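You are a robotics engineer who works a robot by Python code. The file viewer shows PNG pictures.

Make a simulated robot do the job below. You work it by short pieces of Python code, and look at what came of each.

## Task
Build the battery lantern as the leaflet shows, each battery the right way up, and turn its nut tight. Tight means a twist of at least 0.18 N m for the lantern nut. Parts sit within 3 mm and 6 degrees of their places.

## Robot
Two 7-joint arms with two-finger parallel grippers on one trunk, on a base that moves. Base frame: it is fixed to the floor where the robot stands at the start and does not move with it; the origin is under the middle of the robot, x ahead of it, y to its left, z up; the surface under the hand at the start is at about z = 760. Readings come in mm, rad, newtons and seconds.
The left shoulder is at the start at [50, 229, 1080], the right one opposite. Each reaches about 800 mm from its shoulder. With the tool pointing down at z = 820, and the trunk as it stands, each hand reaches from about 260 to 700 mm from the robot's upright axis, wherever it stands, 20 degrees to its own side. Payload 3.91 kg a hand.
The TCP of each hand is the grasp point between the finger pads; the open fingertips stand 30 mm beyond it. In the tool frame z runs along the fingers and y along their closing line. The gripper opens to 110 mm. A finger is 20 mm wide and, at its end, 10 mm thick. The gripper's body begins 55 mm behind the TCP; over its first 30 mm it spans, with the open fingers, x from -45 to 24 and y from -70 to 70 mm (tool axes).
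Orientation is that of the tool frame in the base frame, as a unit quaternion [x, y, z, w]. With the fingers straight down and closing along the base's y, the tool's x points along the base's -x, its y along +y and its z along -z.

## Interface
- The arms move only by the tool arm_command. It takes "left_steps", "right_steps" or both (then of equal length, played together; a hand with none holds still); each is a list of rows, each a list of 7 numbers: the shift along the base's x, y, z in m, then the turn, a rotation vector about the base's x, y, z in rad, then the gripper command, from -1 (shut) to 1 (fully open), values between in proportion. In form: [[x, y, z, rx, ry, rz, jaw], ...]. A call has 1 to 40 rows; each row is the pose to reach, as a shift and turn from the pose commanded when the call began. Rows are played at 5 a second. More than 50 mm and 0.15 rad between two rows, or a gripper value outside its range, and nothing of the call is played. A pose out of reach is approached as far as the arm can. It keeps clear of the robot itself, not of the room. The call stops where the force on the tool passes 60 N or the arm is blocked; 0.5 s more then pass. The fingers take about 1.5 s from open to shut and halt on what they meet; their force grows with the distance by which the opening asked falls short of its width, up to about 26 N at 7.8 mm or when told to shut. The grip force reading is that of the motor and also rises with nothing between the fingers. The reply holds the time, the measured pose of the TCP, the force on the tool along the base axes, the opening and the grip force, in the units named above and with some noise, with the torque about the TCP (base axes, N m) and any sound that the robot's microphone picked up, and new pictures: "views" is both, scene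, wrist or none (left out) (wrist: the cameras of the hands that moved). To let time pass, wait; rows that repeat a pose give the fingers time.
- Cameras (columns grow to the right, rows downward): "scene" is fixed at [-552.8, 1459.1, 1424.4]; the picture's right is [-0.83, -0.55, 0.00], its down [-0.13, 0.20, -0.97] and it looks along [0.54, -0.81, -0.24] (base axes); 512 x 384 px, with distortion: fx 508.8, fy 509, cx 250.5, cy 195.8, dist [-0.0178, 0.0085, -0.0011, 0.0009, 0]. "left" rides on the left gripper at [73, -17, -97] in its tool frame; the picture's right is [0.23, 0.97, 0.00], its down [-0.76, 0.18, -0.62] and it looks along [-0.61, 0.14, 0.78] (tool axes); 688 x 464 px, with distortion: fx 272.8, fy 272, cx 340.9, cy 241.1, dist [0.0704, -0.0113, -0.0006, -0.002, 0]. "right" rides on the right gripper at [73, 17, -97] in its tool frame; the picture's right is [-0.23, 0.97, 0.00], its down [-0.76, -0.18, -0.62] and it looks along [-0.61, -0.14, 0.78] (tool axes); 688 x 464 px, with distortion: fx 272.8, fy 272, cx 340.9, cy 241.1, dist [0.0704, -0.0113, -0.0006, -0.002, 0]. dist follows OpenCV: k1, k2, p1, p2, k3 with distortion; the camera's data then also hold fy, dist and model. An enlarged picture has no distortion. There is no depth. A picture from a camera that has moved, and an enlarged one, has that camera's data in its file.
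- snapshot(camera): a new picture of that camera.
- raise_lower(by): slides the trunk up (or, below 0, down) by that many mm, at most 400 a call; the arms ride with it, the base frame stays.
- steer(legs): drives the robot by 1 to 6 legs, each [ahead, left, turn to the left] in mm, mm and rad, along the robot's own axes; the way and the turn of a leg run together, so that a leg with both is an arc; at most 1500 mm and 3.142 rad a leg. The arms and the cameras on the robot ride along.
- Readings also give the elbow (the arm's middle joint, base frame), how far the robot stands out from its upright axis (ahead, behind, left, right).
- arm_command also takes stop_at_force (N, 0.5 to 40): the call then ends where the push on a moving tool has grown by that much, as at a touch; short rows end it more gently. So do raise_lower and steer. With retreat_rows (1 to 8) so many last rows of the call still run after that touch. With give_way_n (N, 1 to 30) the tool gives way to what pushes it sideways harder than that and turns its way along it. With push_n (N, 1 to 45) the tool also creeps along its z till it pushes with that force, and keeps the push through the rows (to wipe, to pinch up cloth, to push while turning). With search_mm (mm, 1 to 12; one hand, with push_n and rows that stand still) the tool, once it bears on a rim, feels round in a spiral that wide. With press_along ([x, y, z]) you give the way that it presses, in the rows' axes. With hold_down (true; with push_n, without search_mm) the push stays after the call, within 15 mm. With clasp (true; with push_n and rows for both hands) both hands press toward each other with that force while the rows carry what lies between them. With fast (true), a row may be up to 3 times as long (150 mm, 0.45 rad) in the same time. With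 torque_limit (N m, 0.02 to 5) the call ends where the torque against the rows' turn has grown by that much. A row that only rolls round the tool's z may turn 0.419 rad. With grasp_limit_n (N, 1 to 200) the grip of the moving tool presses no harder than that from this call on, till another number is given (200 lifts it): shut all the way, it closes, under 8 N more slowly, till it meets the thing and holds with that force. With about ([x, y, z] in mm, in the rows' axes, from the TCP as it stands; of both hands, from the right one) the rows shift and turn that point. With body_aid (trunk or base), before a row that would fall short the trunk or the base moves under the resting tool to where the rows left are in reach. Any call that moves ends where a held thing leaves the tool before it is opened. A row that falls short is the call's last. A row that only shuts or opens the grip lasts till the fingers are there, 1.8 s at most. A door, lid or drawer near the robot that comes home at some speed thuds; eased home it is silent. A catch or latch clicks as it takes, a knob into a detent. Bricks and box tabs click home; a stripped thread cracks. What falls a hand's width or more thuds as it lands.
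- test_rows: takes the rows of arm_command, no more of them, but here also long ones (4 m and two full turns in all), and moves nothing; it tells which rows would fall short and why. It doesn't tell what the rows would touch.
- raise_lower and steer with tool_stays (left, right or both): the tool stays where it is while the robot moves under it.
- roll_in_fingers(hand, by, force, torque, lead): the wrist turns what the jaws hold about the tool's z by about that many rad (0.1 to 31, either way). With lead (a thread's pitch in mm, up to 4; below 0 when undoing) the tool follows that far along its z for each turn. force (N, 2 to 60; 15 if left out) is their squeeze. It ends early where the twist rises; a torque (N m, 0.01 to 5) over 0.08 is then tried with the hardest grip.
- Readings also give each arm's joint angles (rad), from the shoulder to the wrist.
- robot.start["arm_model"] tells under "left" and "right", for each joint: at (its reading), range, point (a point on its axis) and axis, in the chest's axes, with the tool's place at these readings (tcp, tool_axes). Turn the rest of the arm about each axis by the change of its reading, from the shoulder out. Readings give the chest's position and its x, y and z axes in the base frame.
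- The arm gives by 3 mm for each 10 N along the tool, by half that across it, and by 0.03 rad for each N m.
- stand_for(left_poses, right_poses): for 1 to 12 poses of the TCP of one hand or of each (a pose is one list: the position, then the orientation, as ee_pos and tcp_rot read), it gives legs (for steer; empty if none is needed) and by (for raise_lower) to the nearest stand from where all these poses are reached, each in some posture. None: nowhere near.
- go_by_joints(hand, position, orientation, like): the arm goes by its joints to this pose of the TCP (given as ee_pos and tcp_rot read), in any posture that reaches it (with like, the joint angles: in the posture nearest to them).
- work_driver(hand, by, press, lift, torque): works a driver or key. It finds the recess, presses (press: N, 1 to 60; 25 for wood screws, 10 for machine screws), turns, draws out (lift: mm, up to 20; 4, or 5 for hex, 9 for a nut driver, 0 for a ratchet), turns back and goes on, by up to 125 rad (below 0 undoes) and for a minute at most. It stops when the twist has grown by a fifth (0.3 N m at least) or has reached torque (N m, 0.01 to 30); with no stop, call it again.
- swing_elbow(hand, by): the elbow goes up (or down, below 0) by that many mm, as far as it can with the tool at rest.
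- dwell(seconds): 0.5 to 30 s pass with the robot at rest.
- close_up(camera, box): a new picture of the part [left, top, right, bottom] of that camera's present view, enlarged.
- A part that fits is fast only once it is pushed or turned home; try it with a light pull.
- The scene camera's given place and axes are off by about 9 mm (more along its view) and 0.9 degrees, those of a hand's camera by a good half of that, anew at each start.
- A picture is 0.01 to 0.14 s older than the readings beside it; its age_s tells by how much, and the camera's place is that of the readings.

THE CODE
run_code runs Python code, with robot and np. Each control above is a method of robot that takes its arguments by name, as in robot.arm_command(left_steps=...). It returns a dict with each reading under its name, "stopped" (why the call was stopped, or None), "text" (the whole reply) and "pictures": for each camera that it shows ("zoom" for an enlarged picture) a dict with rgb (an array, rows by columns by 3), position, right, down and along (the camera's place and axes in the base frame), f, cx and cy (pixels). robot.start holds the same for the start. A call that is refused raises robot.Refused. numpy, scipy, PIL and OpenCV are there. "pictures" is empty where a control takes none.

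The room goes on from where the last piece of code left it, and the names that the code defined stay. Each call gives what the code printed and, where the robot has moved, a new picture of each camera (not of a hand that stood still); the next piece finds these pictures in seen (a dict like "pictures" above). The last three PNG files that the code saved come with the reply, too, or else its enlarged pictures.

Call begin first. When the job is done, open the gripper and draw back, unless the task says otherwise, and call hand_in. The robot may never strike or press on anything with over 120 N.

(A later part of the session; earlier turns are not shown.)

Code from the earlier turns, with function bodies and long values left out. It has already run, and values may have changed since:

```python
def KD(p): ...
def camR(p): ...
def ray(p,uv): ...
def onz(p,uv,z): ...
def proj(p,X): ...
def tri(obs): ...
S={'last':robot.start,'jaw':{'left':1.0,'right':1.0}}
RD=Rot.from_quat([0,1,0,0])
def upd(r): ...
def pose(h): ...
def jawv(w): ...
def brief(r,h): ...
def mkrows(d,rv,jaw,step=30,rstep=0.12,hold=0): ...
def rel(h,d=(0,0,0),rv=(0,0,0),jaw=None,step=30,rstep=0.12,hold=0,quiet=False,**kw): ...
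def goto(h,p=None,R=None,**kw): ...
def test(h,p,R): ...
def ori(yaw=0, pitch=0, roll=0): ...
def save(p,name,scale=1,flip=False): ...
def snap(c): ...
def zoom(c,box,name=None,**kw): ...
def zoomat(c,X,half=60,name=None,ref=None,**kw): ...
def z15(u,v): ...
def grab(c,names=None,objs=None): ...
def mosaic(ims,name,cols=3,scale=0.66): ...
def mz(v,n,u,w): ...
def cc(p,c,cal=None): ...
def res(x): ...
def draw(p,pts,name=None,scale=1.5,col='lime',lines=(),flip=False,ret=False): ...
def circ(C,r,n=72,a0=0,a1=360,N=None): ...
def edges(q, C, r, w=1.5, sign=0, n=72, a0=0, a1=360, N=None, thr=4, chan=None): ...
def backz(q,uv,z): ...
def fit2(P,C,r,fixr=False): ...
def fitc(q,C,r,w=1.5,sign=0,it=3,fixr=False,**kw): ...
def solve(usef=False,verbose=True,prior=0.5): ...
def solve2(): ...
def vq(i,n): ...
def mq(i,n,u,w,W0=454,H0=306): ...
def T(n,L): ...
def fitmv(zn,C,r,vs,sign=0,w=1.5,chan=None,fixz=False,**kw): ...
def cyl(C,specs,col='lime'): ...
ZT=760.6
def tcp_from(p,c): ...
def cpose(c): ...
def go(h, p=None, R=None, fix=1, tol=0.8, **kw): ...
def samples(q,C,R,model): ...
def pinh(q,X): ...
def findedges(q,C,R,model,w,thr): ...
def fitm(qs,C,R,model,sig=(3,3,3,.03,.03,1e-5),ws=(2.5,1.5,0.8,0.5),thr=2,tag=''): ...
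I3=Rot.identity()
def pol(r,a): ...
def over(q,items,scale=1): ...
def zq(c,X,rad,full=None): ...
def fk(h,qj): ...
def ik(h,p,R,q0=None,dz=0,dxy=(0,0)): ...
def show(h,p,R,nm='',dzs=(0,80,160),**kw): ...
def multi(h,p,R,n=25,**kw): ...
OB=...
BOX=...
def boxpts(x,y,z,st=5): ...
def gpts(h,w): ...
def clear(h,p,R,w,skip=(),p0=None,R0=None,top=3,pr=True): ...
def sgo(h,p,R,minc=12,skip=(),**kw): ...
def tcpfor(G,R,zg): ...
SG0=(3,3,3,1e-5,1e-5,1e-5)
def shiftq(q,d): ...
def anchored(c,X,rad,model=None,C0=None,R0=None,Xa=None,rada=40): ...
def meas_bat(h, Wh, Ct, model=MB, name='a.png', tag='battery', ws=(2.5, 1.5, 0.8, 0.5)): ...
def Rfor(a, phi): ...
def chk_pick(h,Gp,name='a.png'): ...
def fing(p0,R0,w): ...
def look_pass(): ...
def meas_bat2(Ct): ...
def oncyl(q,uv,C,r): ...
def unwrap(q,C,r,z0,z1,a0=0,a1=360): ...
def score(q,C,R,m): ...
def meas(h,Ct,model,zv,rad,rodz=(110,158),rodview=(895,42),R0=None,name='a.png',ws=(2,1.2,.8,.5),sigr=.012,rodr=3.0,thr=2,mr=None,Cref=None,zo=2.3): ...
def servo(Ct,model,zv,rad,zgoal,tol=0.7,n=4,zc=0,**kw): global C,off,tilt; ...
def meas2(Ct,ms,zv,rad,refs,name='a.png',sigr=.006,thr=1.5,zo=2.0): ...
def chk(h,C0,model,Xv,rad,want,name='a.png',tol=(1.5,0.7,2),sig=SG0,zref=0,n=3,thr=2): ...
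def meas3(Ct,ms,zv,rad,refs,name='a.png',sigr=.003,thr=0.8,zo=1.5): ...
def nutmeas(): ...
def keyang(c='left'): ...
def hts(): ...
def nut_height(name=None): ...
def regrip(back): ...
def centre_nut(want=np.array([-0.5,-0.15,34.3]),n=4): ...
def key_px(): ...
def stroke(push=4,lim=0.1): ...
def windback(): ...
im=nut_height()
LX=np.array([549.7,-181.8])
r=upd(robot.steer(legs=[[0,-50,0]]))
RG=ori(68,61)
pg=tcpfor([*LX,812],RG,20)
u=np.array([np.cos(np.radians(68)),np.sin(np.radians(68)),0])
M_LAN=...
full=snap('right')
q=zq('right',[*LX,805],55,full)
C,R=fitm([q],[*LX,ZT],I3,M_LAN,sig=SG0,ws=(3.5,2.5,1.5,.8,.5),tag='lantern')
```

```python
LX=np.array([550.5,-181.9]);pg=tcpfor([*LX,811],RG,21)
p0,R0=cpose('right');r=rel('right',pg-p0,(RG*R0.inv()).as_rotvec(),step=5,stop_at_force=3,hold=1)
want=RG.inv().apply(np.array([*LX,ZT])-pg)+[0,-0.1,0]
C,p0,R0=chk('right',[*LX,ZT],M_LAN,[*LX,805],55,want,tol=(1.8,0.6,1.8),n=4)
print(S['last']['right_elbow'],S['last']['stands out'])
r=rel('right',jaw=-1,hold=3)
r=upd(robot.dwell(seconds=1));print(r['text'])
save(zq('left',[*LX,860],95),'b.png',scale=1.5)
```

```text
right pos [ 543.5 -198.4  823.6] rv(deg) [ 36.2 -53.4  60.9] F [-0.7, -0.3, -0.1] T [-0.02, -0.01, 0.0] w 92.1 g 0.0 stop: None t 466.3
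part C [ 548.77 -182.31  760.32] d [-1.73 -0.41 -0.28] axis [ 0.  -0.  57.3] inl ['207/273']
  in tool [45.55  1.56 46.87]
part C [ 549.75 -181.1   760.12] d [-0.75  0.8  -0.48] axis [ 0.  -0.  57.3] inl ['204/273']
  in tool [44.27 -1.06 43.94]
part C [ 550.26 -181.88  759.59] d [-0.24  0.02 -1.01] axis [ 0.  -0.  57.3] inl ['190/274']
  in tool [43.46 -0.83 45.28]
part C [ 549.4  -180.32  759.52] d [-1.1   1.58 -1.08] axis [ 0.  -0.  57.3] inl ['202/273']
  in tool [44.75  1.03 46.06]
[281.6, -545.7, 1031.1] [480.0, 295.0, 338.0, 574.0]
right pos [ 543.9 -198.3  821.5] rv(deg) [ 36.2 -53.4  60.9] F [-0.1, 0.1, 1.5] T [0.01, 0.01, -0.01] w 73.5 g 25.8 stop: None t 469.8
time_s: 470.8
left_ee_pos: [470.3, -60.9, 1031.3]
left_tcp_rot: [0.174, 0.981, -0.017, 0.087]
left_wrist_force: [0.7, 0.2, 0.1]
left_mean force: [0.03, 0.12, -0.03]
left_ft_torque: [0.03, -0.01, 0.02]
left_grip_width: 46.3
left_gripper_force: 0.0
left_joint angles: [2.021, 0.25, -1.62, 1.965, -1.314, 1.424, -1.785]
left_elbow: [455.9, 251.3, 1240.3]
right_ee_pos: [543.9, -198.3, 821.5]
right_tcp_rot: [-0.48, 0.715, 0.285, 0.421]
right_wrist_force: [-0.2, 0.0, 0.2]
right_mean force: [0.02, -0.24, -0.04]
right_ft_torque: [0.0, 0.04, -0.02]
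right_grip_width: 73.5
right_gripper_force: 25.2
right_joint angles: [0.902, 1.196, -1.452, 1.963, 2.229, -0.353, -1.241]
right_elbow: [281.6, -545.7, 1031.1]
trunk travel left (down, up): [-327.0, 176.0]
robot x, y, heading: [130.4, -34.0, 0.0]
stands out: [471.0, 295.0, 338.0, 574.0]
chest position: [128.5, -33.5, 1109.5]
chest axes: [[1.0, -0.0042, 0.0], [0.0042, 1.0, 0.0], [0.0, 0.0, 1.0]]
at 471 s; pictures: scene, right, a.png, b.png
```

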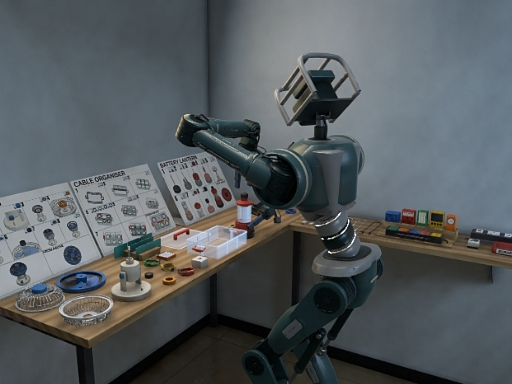

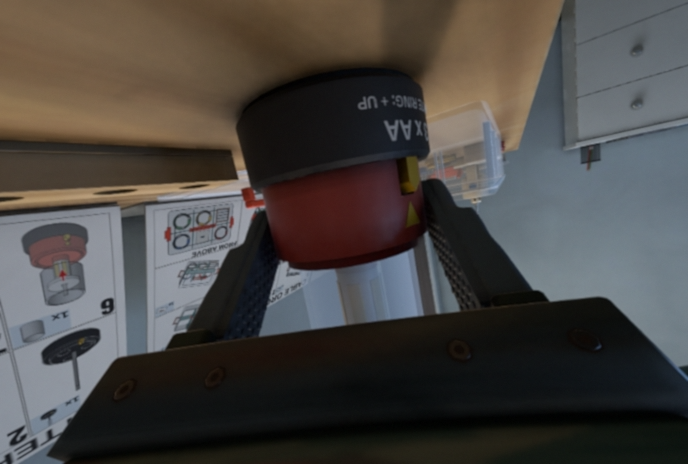

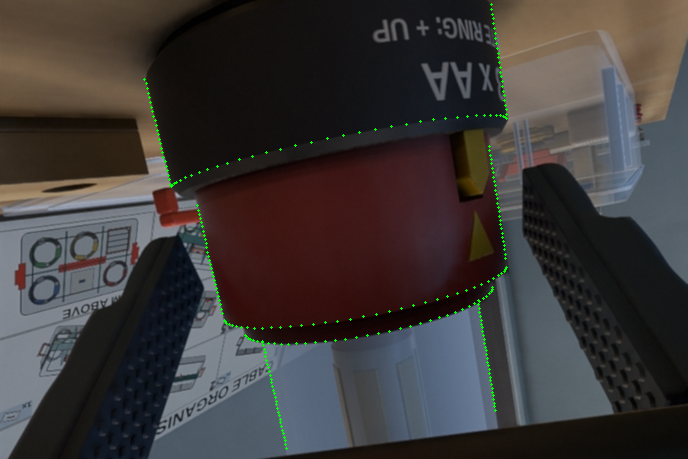

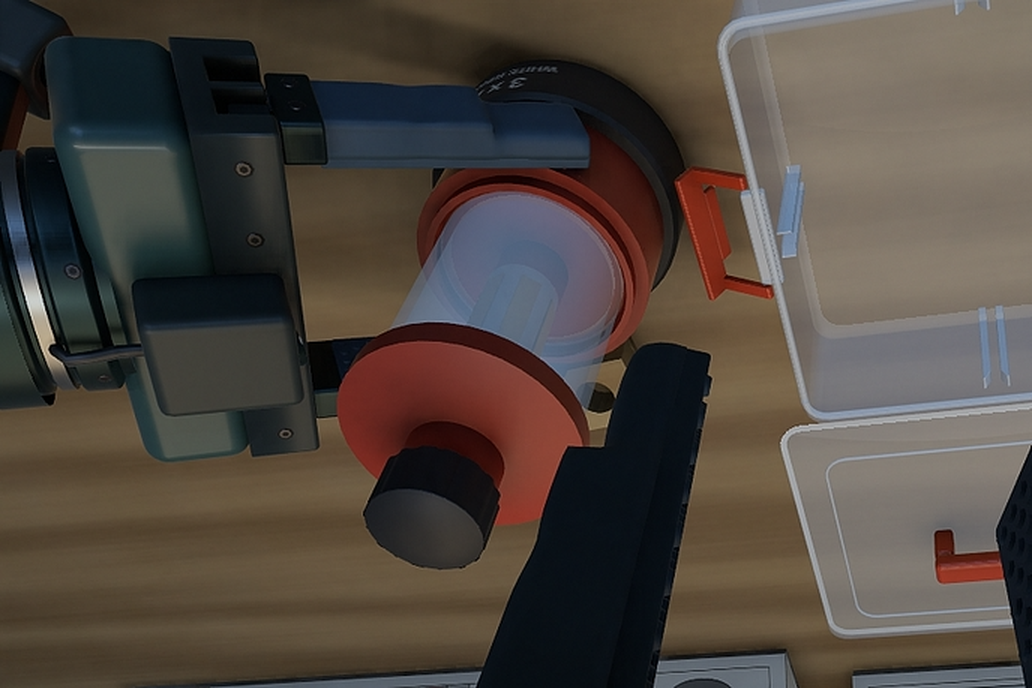

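```python
sgo('left',[550,-182,1005],ori(0,0),fix=0);brief(S['last'],'right')
print(S['last']['left_joint angles'])
rel('left',rv=(0,0,2.1),rstep=0.14,quiet=True);r=rel('left',rv=(0,0,2.1),rstep=0.14,hold=1);print(r['left_joint angles']);brief(r,'right')
RLN=ori(240,0)
def nutfit(h,guess,name='a.png'):
    full=snap(h);p0,R0=tcp_from(full,h);q=zq(h,guess+[0,0,5],30,full);cand=[]
    m=[('c',14.45,16.3,'all'),('c',14.6,0,'near'),('c',32.79,-18.6,'all')]
    for d in ([0,0,0],[3,0,0],[-3,0,0],[0,3,0],[0,-3,0]):
        C,R=fitm([q],guess+d,I3,m,sig=(2,2,1.5,1e-5,1e-5,1e-5),tag=None,thr=0.8);cand.append((score(q,C,R,m),C))
    s,C=max(cand,key=lambda a:a[0]);g=R0.inv().apply(C-p0);print('  nut',C.round(2),'in tool',g.round(2),'%.2f'%s)
    save(np.clip(over(q,[(C,I3,m,'lime')])*1.4,0,255).astype(np.uint8),name);return C,g,R0
go('left',[550,-182,985],RLN,fix=0,step=10)
Cn,g,R0=nutfit('left',np.array([550,-182,924.3]))
```

```text
clear: [('fing-caphub', 34.9), ('fing-cap', 63.0), ('fing-globe', 72.0)]
left at [ 549.3 -183.9 1004.1] err [-0.7 -1.9 -0.9] [ 0.09  0.06 -0.16] F [-0.4, -0.7, -0.8] w 46.3 elbow [465.1, 106.8, 1196.0]
right pos [ 543.9 -198.3  821.5] rv(deg) [ 36.2 -53.4  60.9] F [-0.4, 1.3, 0.4] T [0.04, -0.03, 0.0] w 73.5 g 25.8 stop: None t 472.4
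[1.878, -0.227, -1.682, 1.134, -1.223, 1.539, -1.803]
left pos [ 551.2 -180.9 1004.5] rv(deg) [  -0.1    0.  -119.3] F [-0.2, -0.5, 0.0] T [0.03, 0.0, -0.01] w 46.3 g 0.1 stop: None t 479.2
[2.14, -0.297, -2.032, 1.127, -0.782, 1.321, 2.25]
right pos [ 543.9 -198.3  821.5] rv(deg) [ 36.2 -53.4  60.9] F [-0.4, 0.0, -0.4] T [-0.05, 0.0, 0.02] w 73.5 g 25.6 stop: None t 479.2
left at [ 549.  -181.   987.2] err [-1.   1.   2.2] [-0.08  0.12 -0.12] F [0.4, -0.5, 0.5] w 46.3 elbow [437.0, 85.2, 1246.6]
  nut [ 547.5  -181.83  923.72] in tool [-1.33 -0.75 63.53] 0.41
at 480 s; pictures: scene, left, a.png
```

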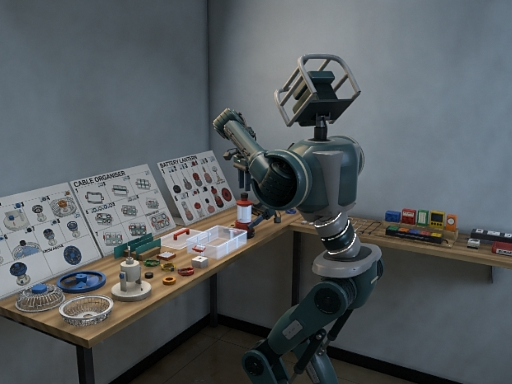

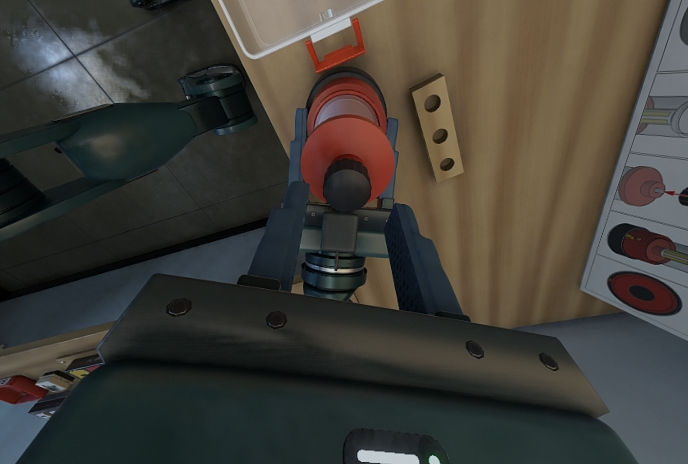

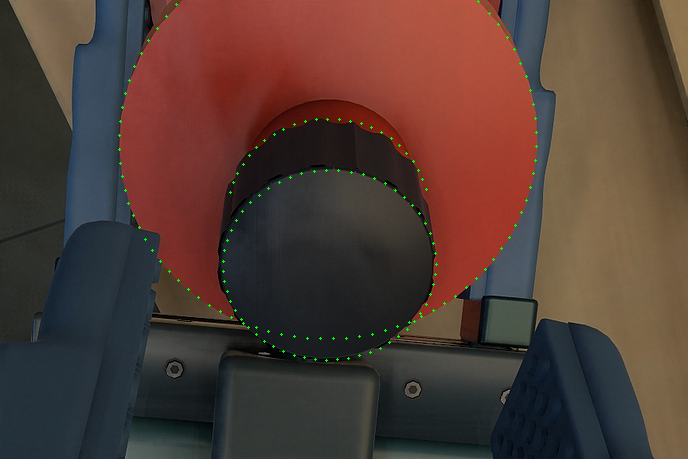

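```python
wantN=np.array([0,-0.1,33.8])
rel('left',R0.apply(g-wantN),step=5,stop_at_force=3,hold=2)
for i in range(4):
    Cn,g,R0=nutfit('left',Cn)
    e=g-wantN
    if (np.abs(e)<[0.9,0.6,1.2]).all() or i==3: break
    rel('left',R0.apply(0.8*e),hold=2,quiet=True)
r=rel('left',jaw=-1,hold=3)
def both(n=1.0):
    r=upd(robot.dwell(seconds=n));print('  L F',r['left_mean force'],'T',r['left_ft_torque'],'| R F',r['right_mean force'],'T',r['right_ft_torque'],'j7',r['left_joint angles'][6]);return r
both();both()
KR0=zq('right',[*LX,805],50)
```

```text
left pos [ 549.2 -183.1  956.8] rv(deg) [  -0.1    0.  -120.2] F [-0.5, -0.7, 0.2] T [0.02, 0.02, -0.01] w 46.3 g 0.1 stop: None t 481.7
  nut [ 549.2  -180.91  924.28] in tool [ 0.59 -0.76 32.78] 0.27
  nut [ 548.22 -180.61  923.45] in tool [-0.57  0.26 33.4 ] 0.29
left pos [ 550.3 -180.5  957.3] rv(deg) [  -0.1    0.  -120.2] F [0.8, -0.7, 0.0] T [0.02, -0.01, 0.04] w 28.6 g 25.8 stop: None t 483.9
  L F [0.88, -0.7, 0.48] T [0.0, 0.0, -0.04] | R F [-0.67, 0.28, 0.38] T [-0.02, -0.01, 0.0] j7 2.297
  L F [0.99, -0.6, 0.09] T [-0.05, -0.04, -0.01] | R F [-0.18, 0.12, 0.26] T [-0.03, 0.01, 0.03] j7 2.297
at 486 s; pictures: scene, left, a.png
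```

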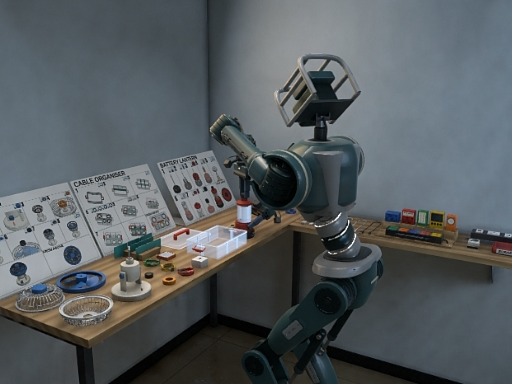

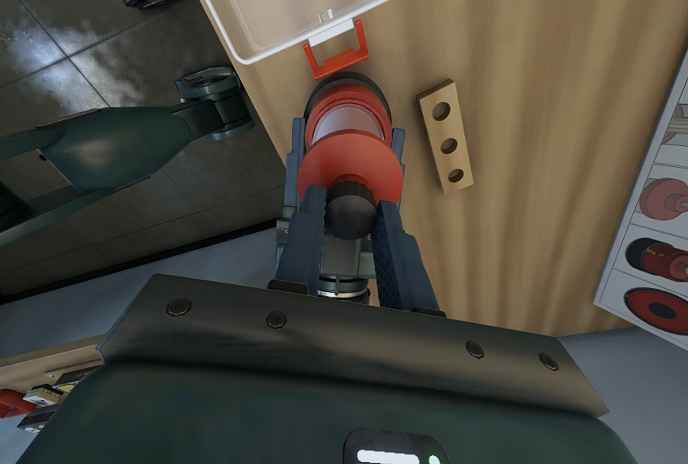

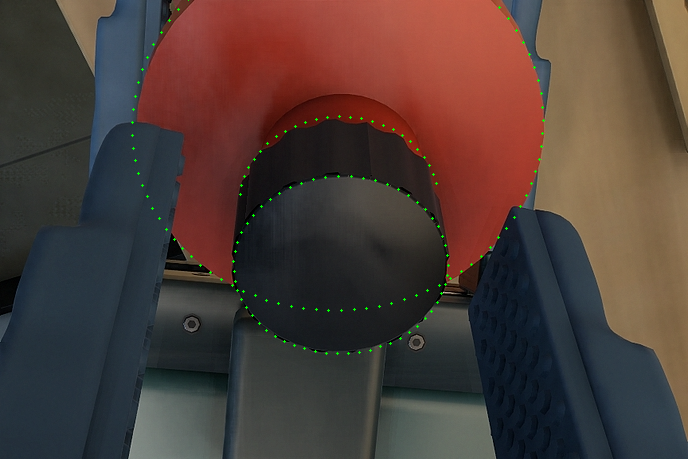

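```python
def sounds(r): return [l for l in r['text'].split('\n') if not l.startswith(('left','right','chest','robot','stands','trunk','time'))]
for i in range(2):
    r=rel('left',(0,0,-0.4),(0,0,-2.45),rstep=0.07,torque_limit=0.12);print(sounds(r))
    both()
    if r['stopped']: break
```

```text
left pos [ 550.8 -181.6  957.3] rv(deg) [-0.  -0.3 99.8] F [0.4, 0.2, -0.5] T [-0.01, -0.03, 0.01] w 28.6 g 26.1 stop: None t 493.6
[]
  L F [0.01, 0.94, -0.27] T [0.0, 0.01, -0.04] | R F [-0.07, 0.3, 2.85] T [0.01, 0.02, 0.03] j7 -0.045
left pos [ 549.6 -181.8  957.2] rv(deg) [-0.1 -0.2 71.6] F [0.5, 0.4, -1.5] T [0.03, 0.05, -0.11] w 28.5 g 26.5 stop: stopped in row 8 (left hand): the torque grew by the amount asked; the commanded pose is now the measured one t 498.4
['stopped in row 8 (left hand): the torque grew by the amount asked; the commanded pose is now the measured one']
  L F [0.56, 0.56, -0.19] T [0.0, 0.01, -0.04] | R F [0.19, 0.05, 0.18] T [-0.01, 0.01, 0.08] j7 -0.522
at 499 s; pictures: scene, left
```

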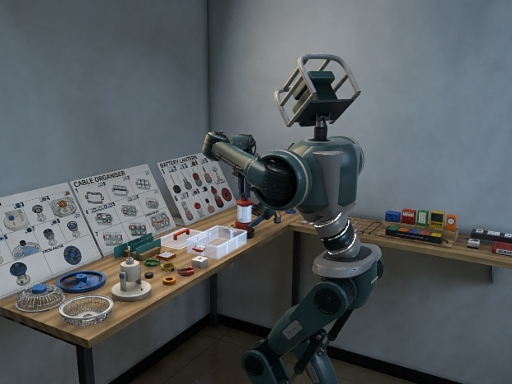

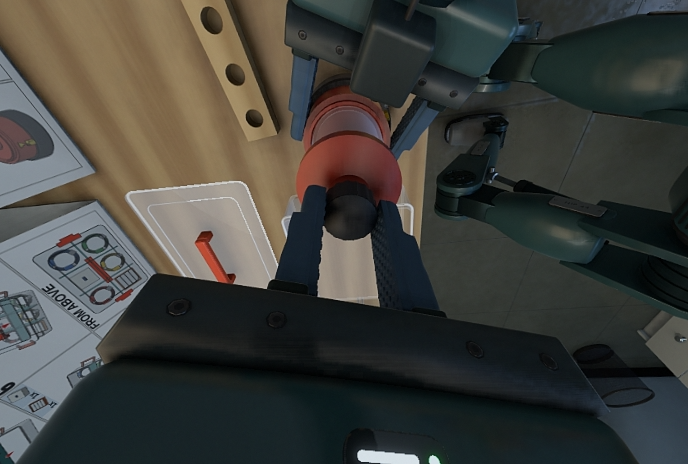

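```python
def tq(n=4):
    L=[];Rr=[]
    for i in range(n):
        r=upd(robot.dwell(seconds=0.5));L.append(r['left_ft_torque'][2]);Rr.append(r['right_ft_torque'][2])
    yaw=np.degrees((pose('left')[1]*RD.inv()).as_rotvec()[2])
    print('  yaw %.1f  L Tz %.3f %s  R Tz %.3f  LF %s'%(yaw,np.mean(L),L,np.mean(Rr),r['left_mean force']),sounds(r));return np.mean(L),np.mean(Rr)
tq()
for i in range(4):
    r=rel('left',rv=(0,0,-0.05),rstep=0.0125,hold=1,torque_limit=0.3,quiet=True);print(r['left_ft_torque'],sounds(r))
    l,rr=tq()
    if abs(l)>0.22 or r['stopped']: break
```

```text
yaw 71.9  L Tz -0.062 [-0.08, -0.07, -0.07, -0.03]  R Tz 0.040  LF [0.17, 0.83, 0.06] []
[-0.03, 0.03, 0.12] []
  yaw 69.0  L Tz 0.068 [0.08, 0.08, 0.05, 0.06]  R Tz -0.070  LF [0.82, 0.01, 0.26] []
[0.01, 0.03, 0.13] []
  yaw 66.2  L Tz 0.082 [0.09, 0.09, 0.05, 0.1]  R Tz -0.077  LF [1.11, 0.68, 2.48] []
[0.02, 0.01, 0.13] []
  yaw 63.4  L Tz 0.103 [0.15, 0.13, 0.05, 0.08]  R Tz -0.083  LF [0.76, 1.41, 2.38] []
[0.04, -0.04, 0.12] []
  yaw 60.4  L Tz 0.083 [0.11, 0.09, 0.1, 0.03]  R Tz -0.073  LF [2.17, 0.17, 2.5] []
at 515 s; pictures: scene, left
```

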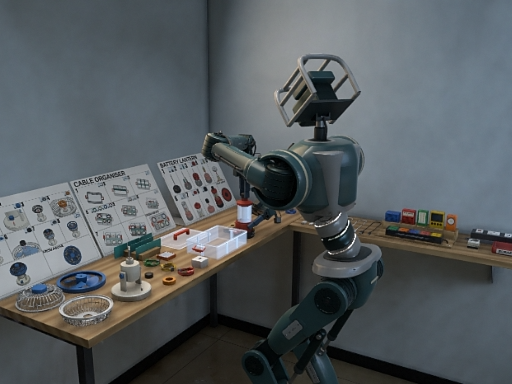

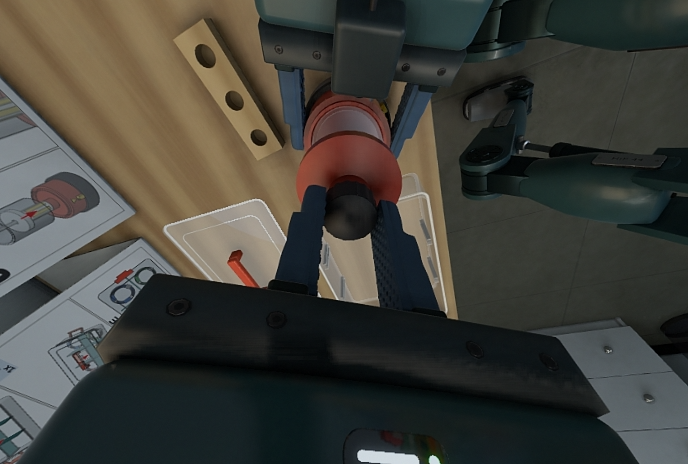

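```python
def pics():
    p0,R0=cpose('left');return [np.clip(zoom('left',[290,170,410,251])['rgb']*2.2,0,255).astype(np.uint8),np.clip(zoom('right',[310,120,470,228])['rgb']*1.8,0,255).astype(np.uint8)]
ims=pics()
for i in range(4):
    r=rel('left',(0,0,-0.02),(0,0,-0.12),rstep=0.02,hold=0,torque_limit=0.3,quiet=True);print(r['left_ft_torque'],r['right_ft_torque'],sounds(r))
    l,rr=tq(3)
    if abs(l)>0.22 or r['stopped']: break
mosaic(ims+pics(),'a.png',cols=2,scale=1)
```

```text
[-0.01, 0.06, 0.17] [-0.07, -0.07, -0.14] []
  yaw 53.6  L Tz 0.127 [0.14, 0.13, 0.11]  R Tz -0.123  LF [1.15, -0.2, 3.1] []
[0.08, 0.04, 0.15] [-0.06, 0.1, -0.18] []
  yaw 46.8  L Tz 0.133 [0.15, 0.16, 0.09]  R Tz -0.163  LF [0.75, 1.48, 3.38] []
[0.0, 0.05, 0.2] [-0.11, 0.01, -0.17] []
  yaw 39.9  L Tz 0.163 [0.21, 0.15, 0.13]  R Tz -0.123  LF [2.33, -1.86, 0.66] []
[0.0, -0.02, 0.22] [0.03, -0.05, -0.19] []
  yaw 33.1  L Tz 0.163 [0.18, 0.2, 0.11]  R Tz -0.137  LF [2.43, 0.5, 2.6] []
at 526 s; pictures: scene, left, a.png
```

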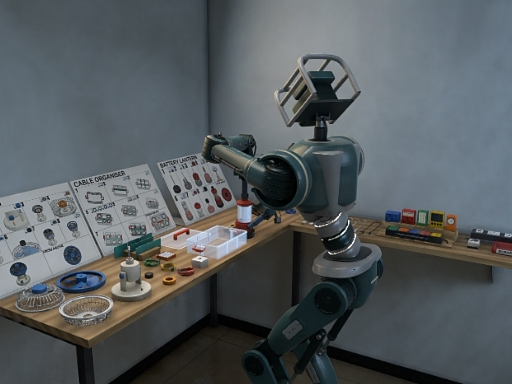

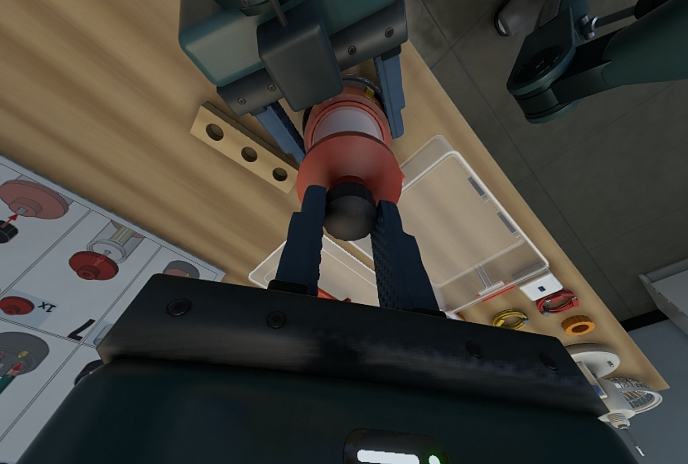

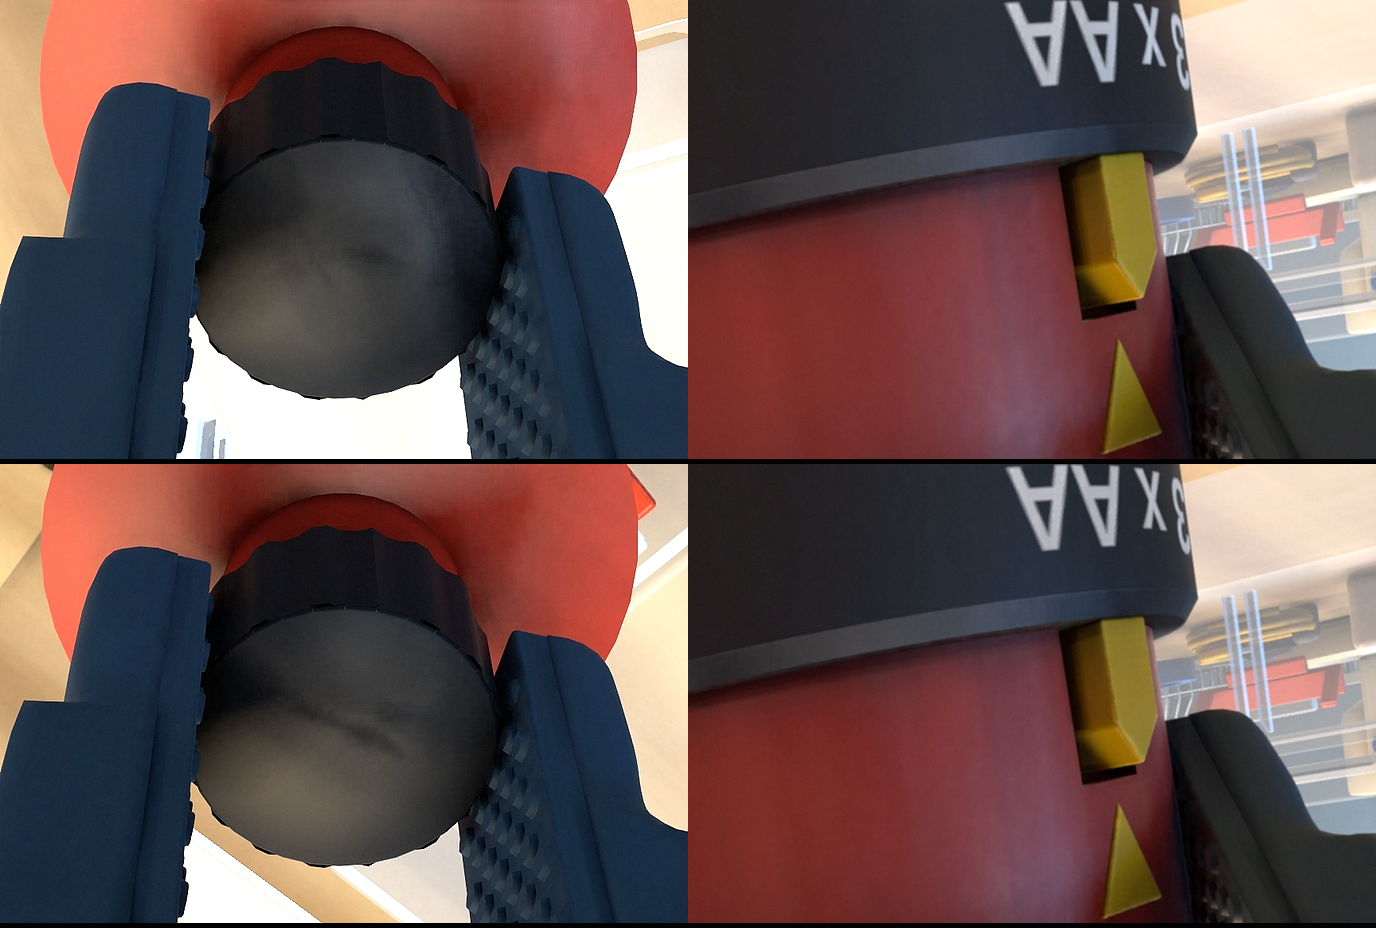

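```python
ims=pics()
for i in range(5):
    r=rel('left',(0,0,-0.02),(0,0,-0.11),rstep=0.022,hold=0,torque_limit=0.35,quiet=True);print(r['left_ft_torque'],r['right_ft_torque'],sounds(r))
    t0=r['left_ft_torque'][2];t1=-r['right_ft_torque'][2]
    l,rr=tq(2)
    if (t0+t1)/2>0.28 or r['stopped']: break
mosaic(ims+pics(),'a.png',cols=2,scale=1)
```

```text
[0.06, -0.01, 0.23] [-0.03, -0.01, -0.19] []
  yaw 26.8  L Tz 0.150 [0.18, 0.12]  R Tz -0.135  LF [2.52, 1.0, 0.69] []
[-0.08, -0.02, 0.24] [-0.11, -0.12, -0.19] []
  yaw 20.4  L Tz 0.200 [0.24, 0.16]  R Tz -0.155  LF [2.12, -0.92, 0.05] []
[0.02, 0.01, 0.25] [-0.13, 0.08, -0.23] []
  yaw 13.9  L Tz 0.190 [0.22, 0.16]  R Tz -0.195  LF [1.21, -0.75, 0.03] []
[0.03, -0.09, 0.32] [-0.1, 0.01, -0.28] []
  yaw 7.7  L Tz 0.190 [0.22, 0.16]  R Tz -0.195  LF [1.37, -0.88, -0.11] []
at 536 s; pictures: scene, left, a.png
```

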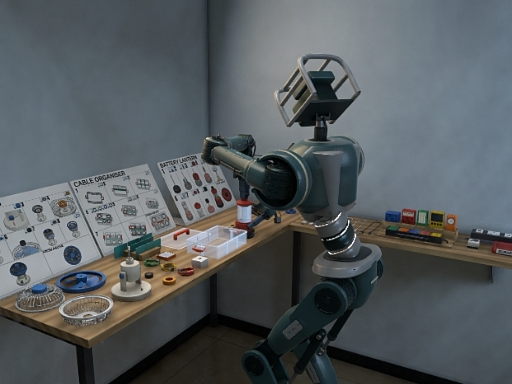

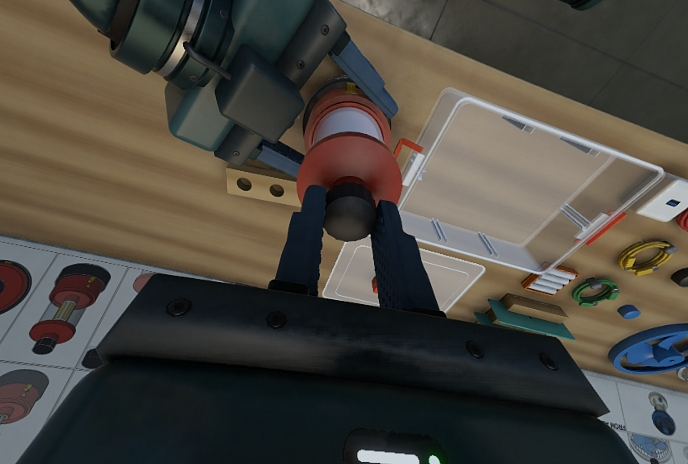

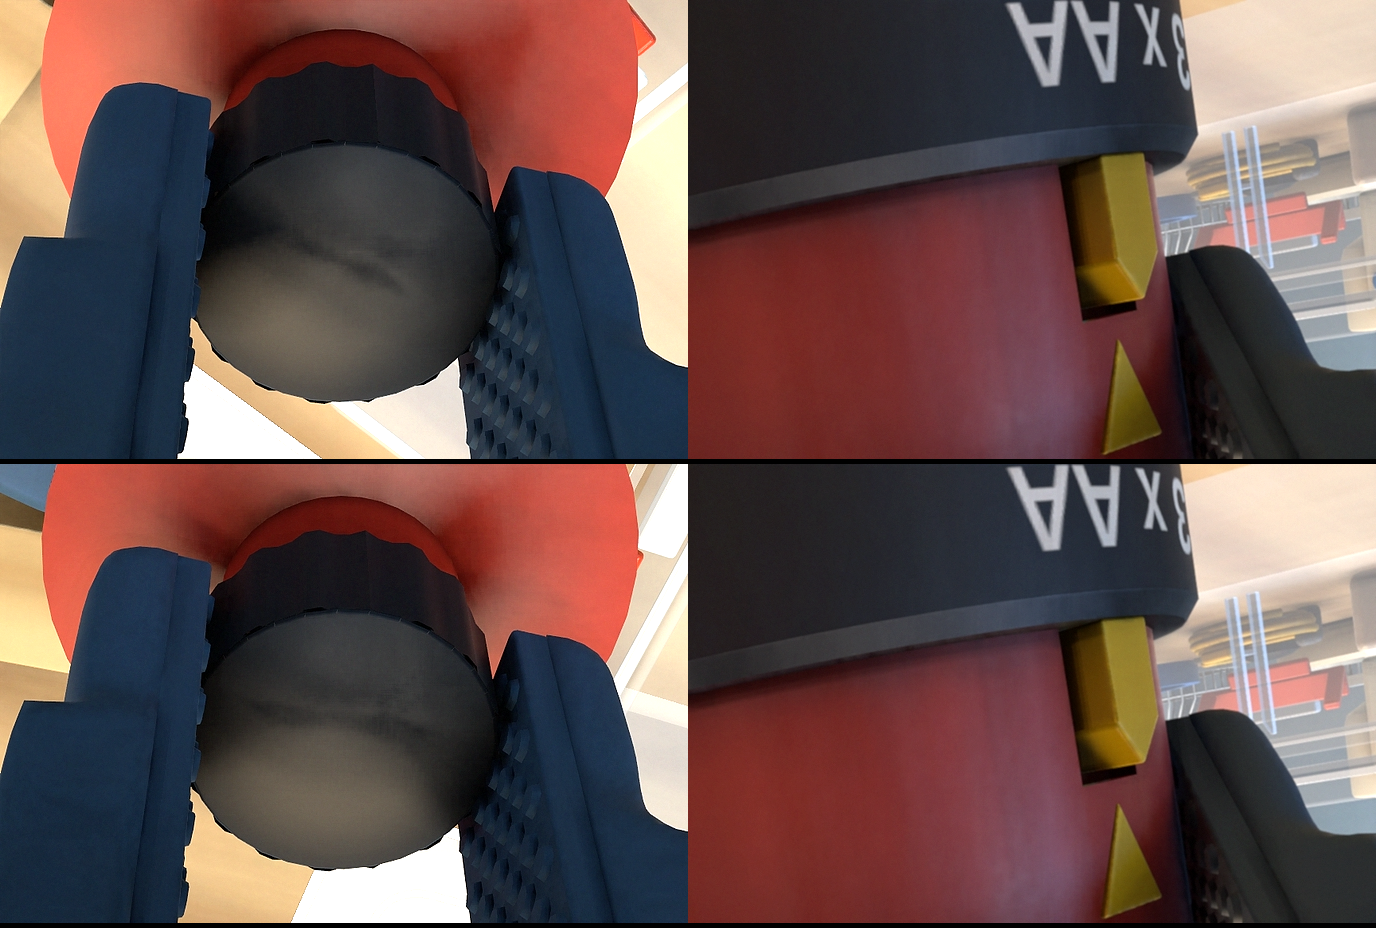

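```python
r=rel('left',(0,0,-0.02),(0,0,-0.11),rstep=0.022,hold=0,torque_limit=0.35,quiet=True);print(r['left_ft_torque'],r['right_ft_torque'],sounds(r))
tq(2)
r=rel('left',jaw=jawv(48),hold=2);print(sounds(r))
both()
r=rel('left',(0,0,55),step=12,hold=1);print(sounds(r))
r=rel('right',jaw=jawv(92),hold=2);print(sounds(r))
r=rel('right',-70*u+[0,0,12],step=8,stop_at_force=4,hold=1);print(sounds(r))
sgo('left',[470,-70,1010],ori(-35,25),fix=0,jaw=1.0)
sgo('right',[490,-320,900],ori(62,50),fix=0,jaw=1.0)
```

```text
[0.05, -0.05, 0.29] [-0.03, 0.05, -0.29] []
  yaw 1.5  L Tz 0.210 [0.22, 0.2]  R Tz -0.240  LF [1.73, 0.18, 3.04] []
left pos [ 549.9 -181.9  956. ] rv(deg) [-0.1  0.1  1.5] F [0.2, -0.2, -0.5] T [0.0, -0.01, -0.01] w 48.2 g 0.0 stop: None t 538.7
[]
  L F [0.02, 0.14, 0.11] T [0.0, 0.02, 0.02] | R F [0.42, 0.11, -0.02] T [-0.04, 0.13, 0.01] j7 -1.733
left pos [ 550.5 -180.8 1010.5] rv(deg) [-0.1  0.   1.5] F [0.2, 0.3, 0.4] T [-0.03, 0.02, 0.01] w 48.2 g 0.0 stop: None t 541.1
[]
right pos [ 544.6 -197.5  822.2] rv(deg) [ 36.2 -53.5  60.9] F [-0.2, -0.4, 0.2] T [0.0, -0.02, 0.02] w 91.7 g 0.1 stop: None t 542.1
[]
right pos [ 517.  -263.1  834.7] rv(deg) [ 36.3 -53.5  60.9] F [-0.3, -1.4, -0.4] T [-0.04, -0.01, 0.02] w 91.7 g 0.1 stop: None t 545.3
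[]
  clear: [('fing-caphub', 39.1), ('fing-cap', 67.2), ('fing-globe', 76.4)]
left at [ 470.8  -69.  1010.6] err [0.8 1.  0.6] [-0.05 -0.31 -0.35] F [0.1, -0.1, 0.3] w 109.5 elbow [464.8, 270.0, 1208.5]
  clear: [('cam-table', 22.6), ('fing-hous', 36.8), ('fing-cap', 40.8)]
right at [ 491.5 -320.4  900.2] err [ 1.5 -0.4  0.2] [ 0.05 -0.15 -0.09] F [-0.1, 0.4, 0.3] w 109.9 elbow [168.7, -574.1, 1124.3]
at 549 s; pictures: scene, right, left
```

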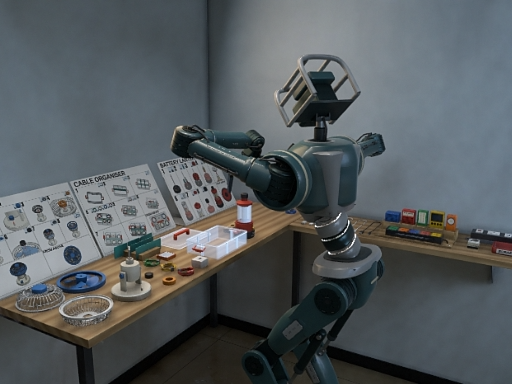

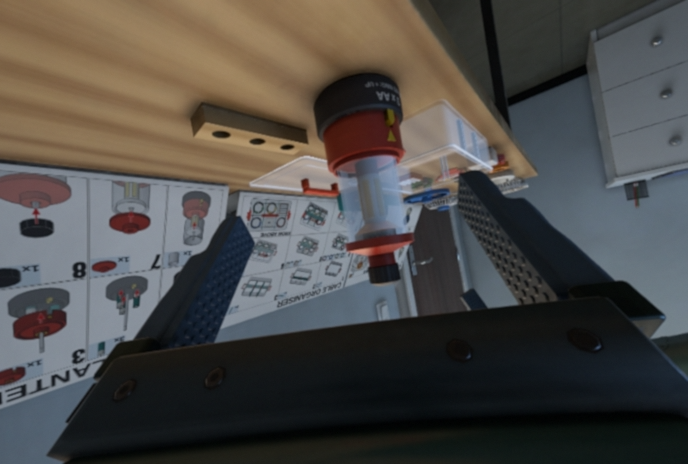

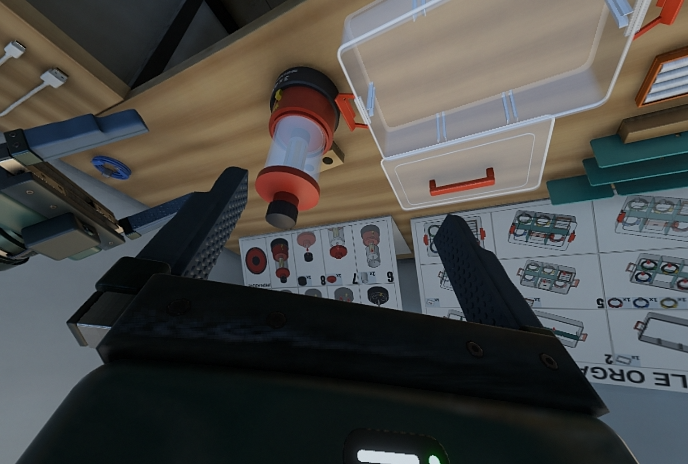

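```python
full=snap('right');q=zq('right',[*LX,850],105,full);save(q,'a.png',scale=1.6,flip=True)
q2=zq('right',[*LX,910],42,full);save(np.clip(q2['rgb']*1.5,0,255).astype(np.uint8),'b.png',scale=1.5,flip=True)
fl=snap('left')
for c,f in (('right',full),('left',fl)):
    qa=zq(c,[*LX,800],55,f);qb=zq(c,[*LX,865],50,f);qc=zq(c,[*LX,915],40,f)
    Cb,_=fitm([qa],[*LX,ZT],I3,[('s',41.8,3,27),('c',41.75,27.9,'near'),('c',40.55,30,'near')],sig=SG0,tag=None,thr=1)
    for nm,qq,z,m in [('housing',qa,30,[('s',37,3,30),('c',36.99,31.8,'near'),('c',32.82,36.77,'near')]),('globe',qb,61.8,[('s',28.86,10,70)]),('cap',qc,137,[('c',32.79,8,'all'),('c',32.79,0,'near'),('s',12.95,17,25)]),('nut',qc,163.3,[('s',14.8,1,15),('c',14.6,0,'near')])]:
        C,R=fitm([qq],Cb+[0,0,z],I3,m,sig=(1,1,1,.02,.02,1e-5),tag=None,thr=1);print(c,nm,(C-Cb).round(1),'tilt %.1f'%np.degrees(np.arccos(R.apply([0,0,1])[2])))
```

```text
right housing [ 0.3  0.4 29. ] tilt 0.2
right globe [-0.2 -0.2 61.8] tilt 0.3
right cap [  0.4  -0.  138.3] tilt 1.1
right nut [  0.5  -0.5 163.5] tilt 0.3
left housing [-0.1  0.8 30.3] tilt 0.2
left globe [-0.1  0.6 61.8] tilt 0.2
left cap [ -0.3   0.4 136.8] tilt 0.2
left nut [ -0.5   0.1 163.4] tilt 0.2
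at 549 s; pictures: a.png, b.png
```

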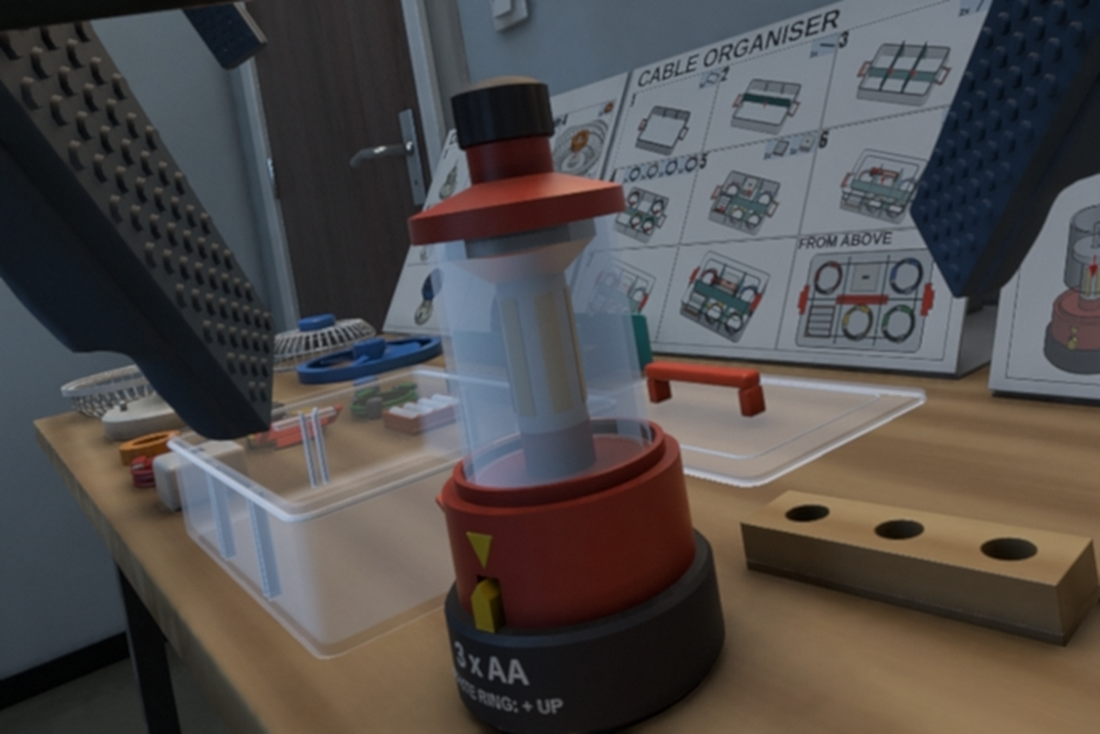

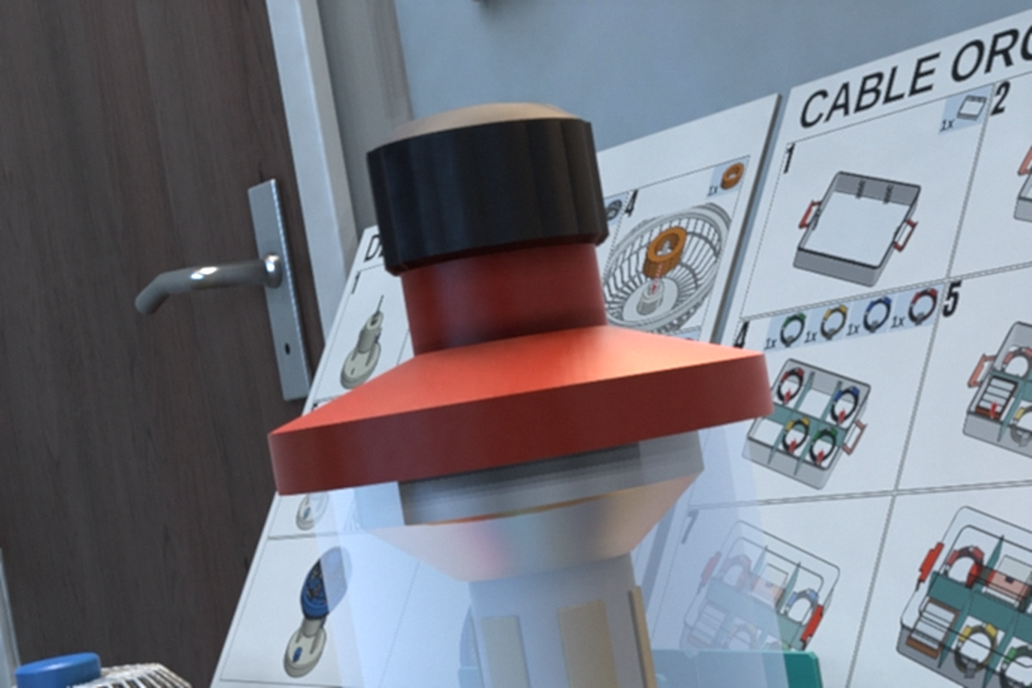

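```python
sgo('right',[480,-350,1030],ori(30,15),fix=0)
sgo('left',[460,20,1060],ori(-20,10),fix=0)
r=upd(robot.dwell(seconds=2));print(sounds(r),r['right_elbow'])
zoom('scene',[180,180,300,270],'a.png',scale=1.8)
```

```text
clear: [('fing-cap', 94.0), ('fing-globe', 98.0), ('fing-hous', 108.5)]
right at [ 480.4 -346.2 1031.9] err [0.4 3.8 1.9] [ 0.13 -0.13  0.18] F [0.1, -0.1, 0.3] w 109.9 elbow [247.2, -567.4, 1089.1]
  clear: [('fing-caphub', 104.0), ('fing-cap', 106.5), ('fing-globe', 115.8)]
left at [ 458.7   18.3 1060.5] err [-1.3 -1.7  0.5] [-0.26  0.12  0.18] F [0.9, -0.8, -0.1] w 109.5 elbow [430.6, 329.5, 1224.1]
[] [247.2, -567.4, 1089.1]
at 554 s; pictures: scene, right, left, a.png
```

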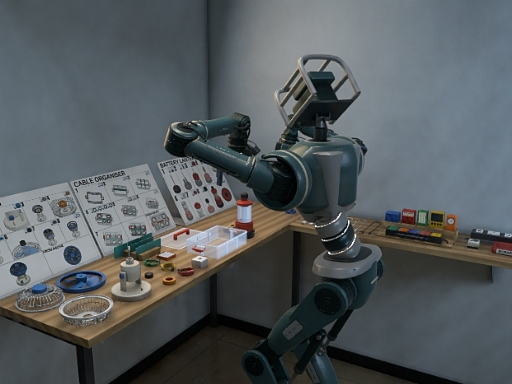

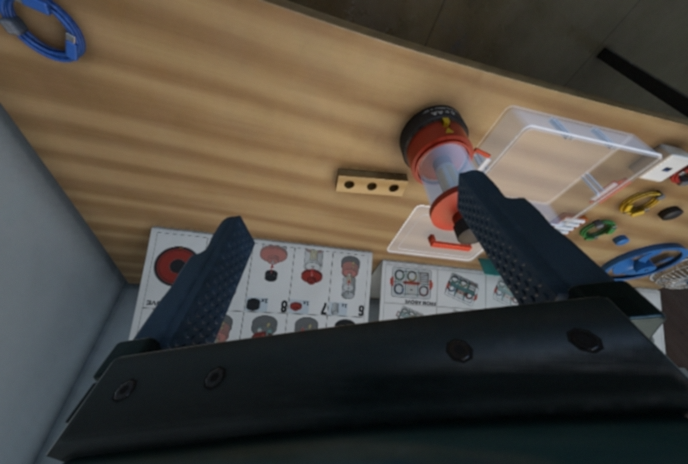

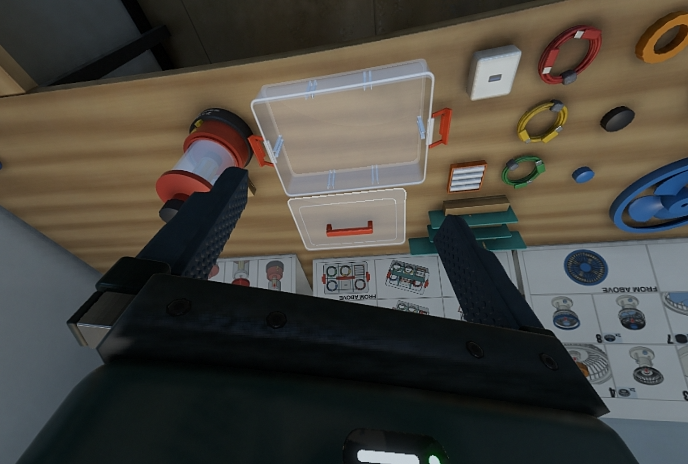

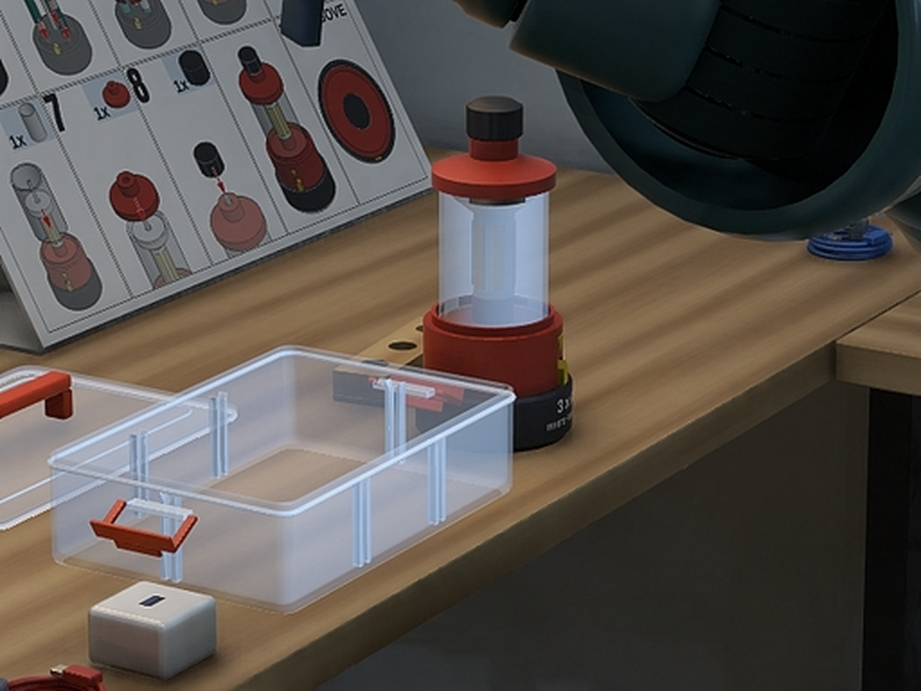

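Request:
hand_in()

```text
Handed in.
```

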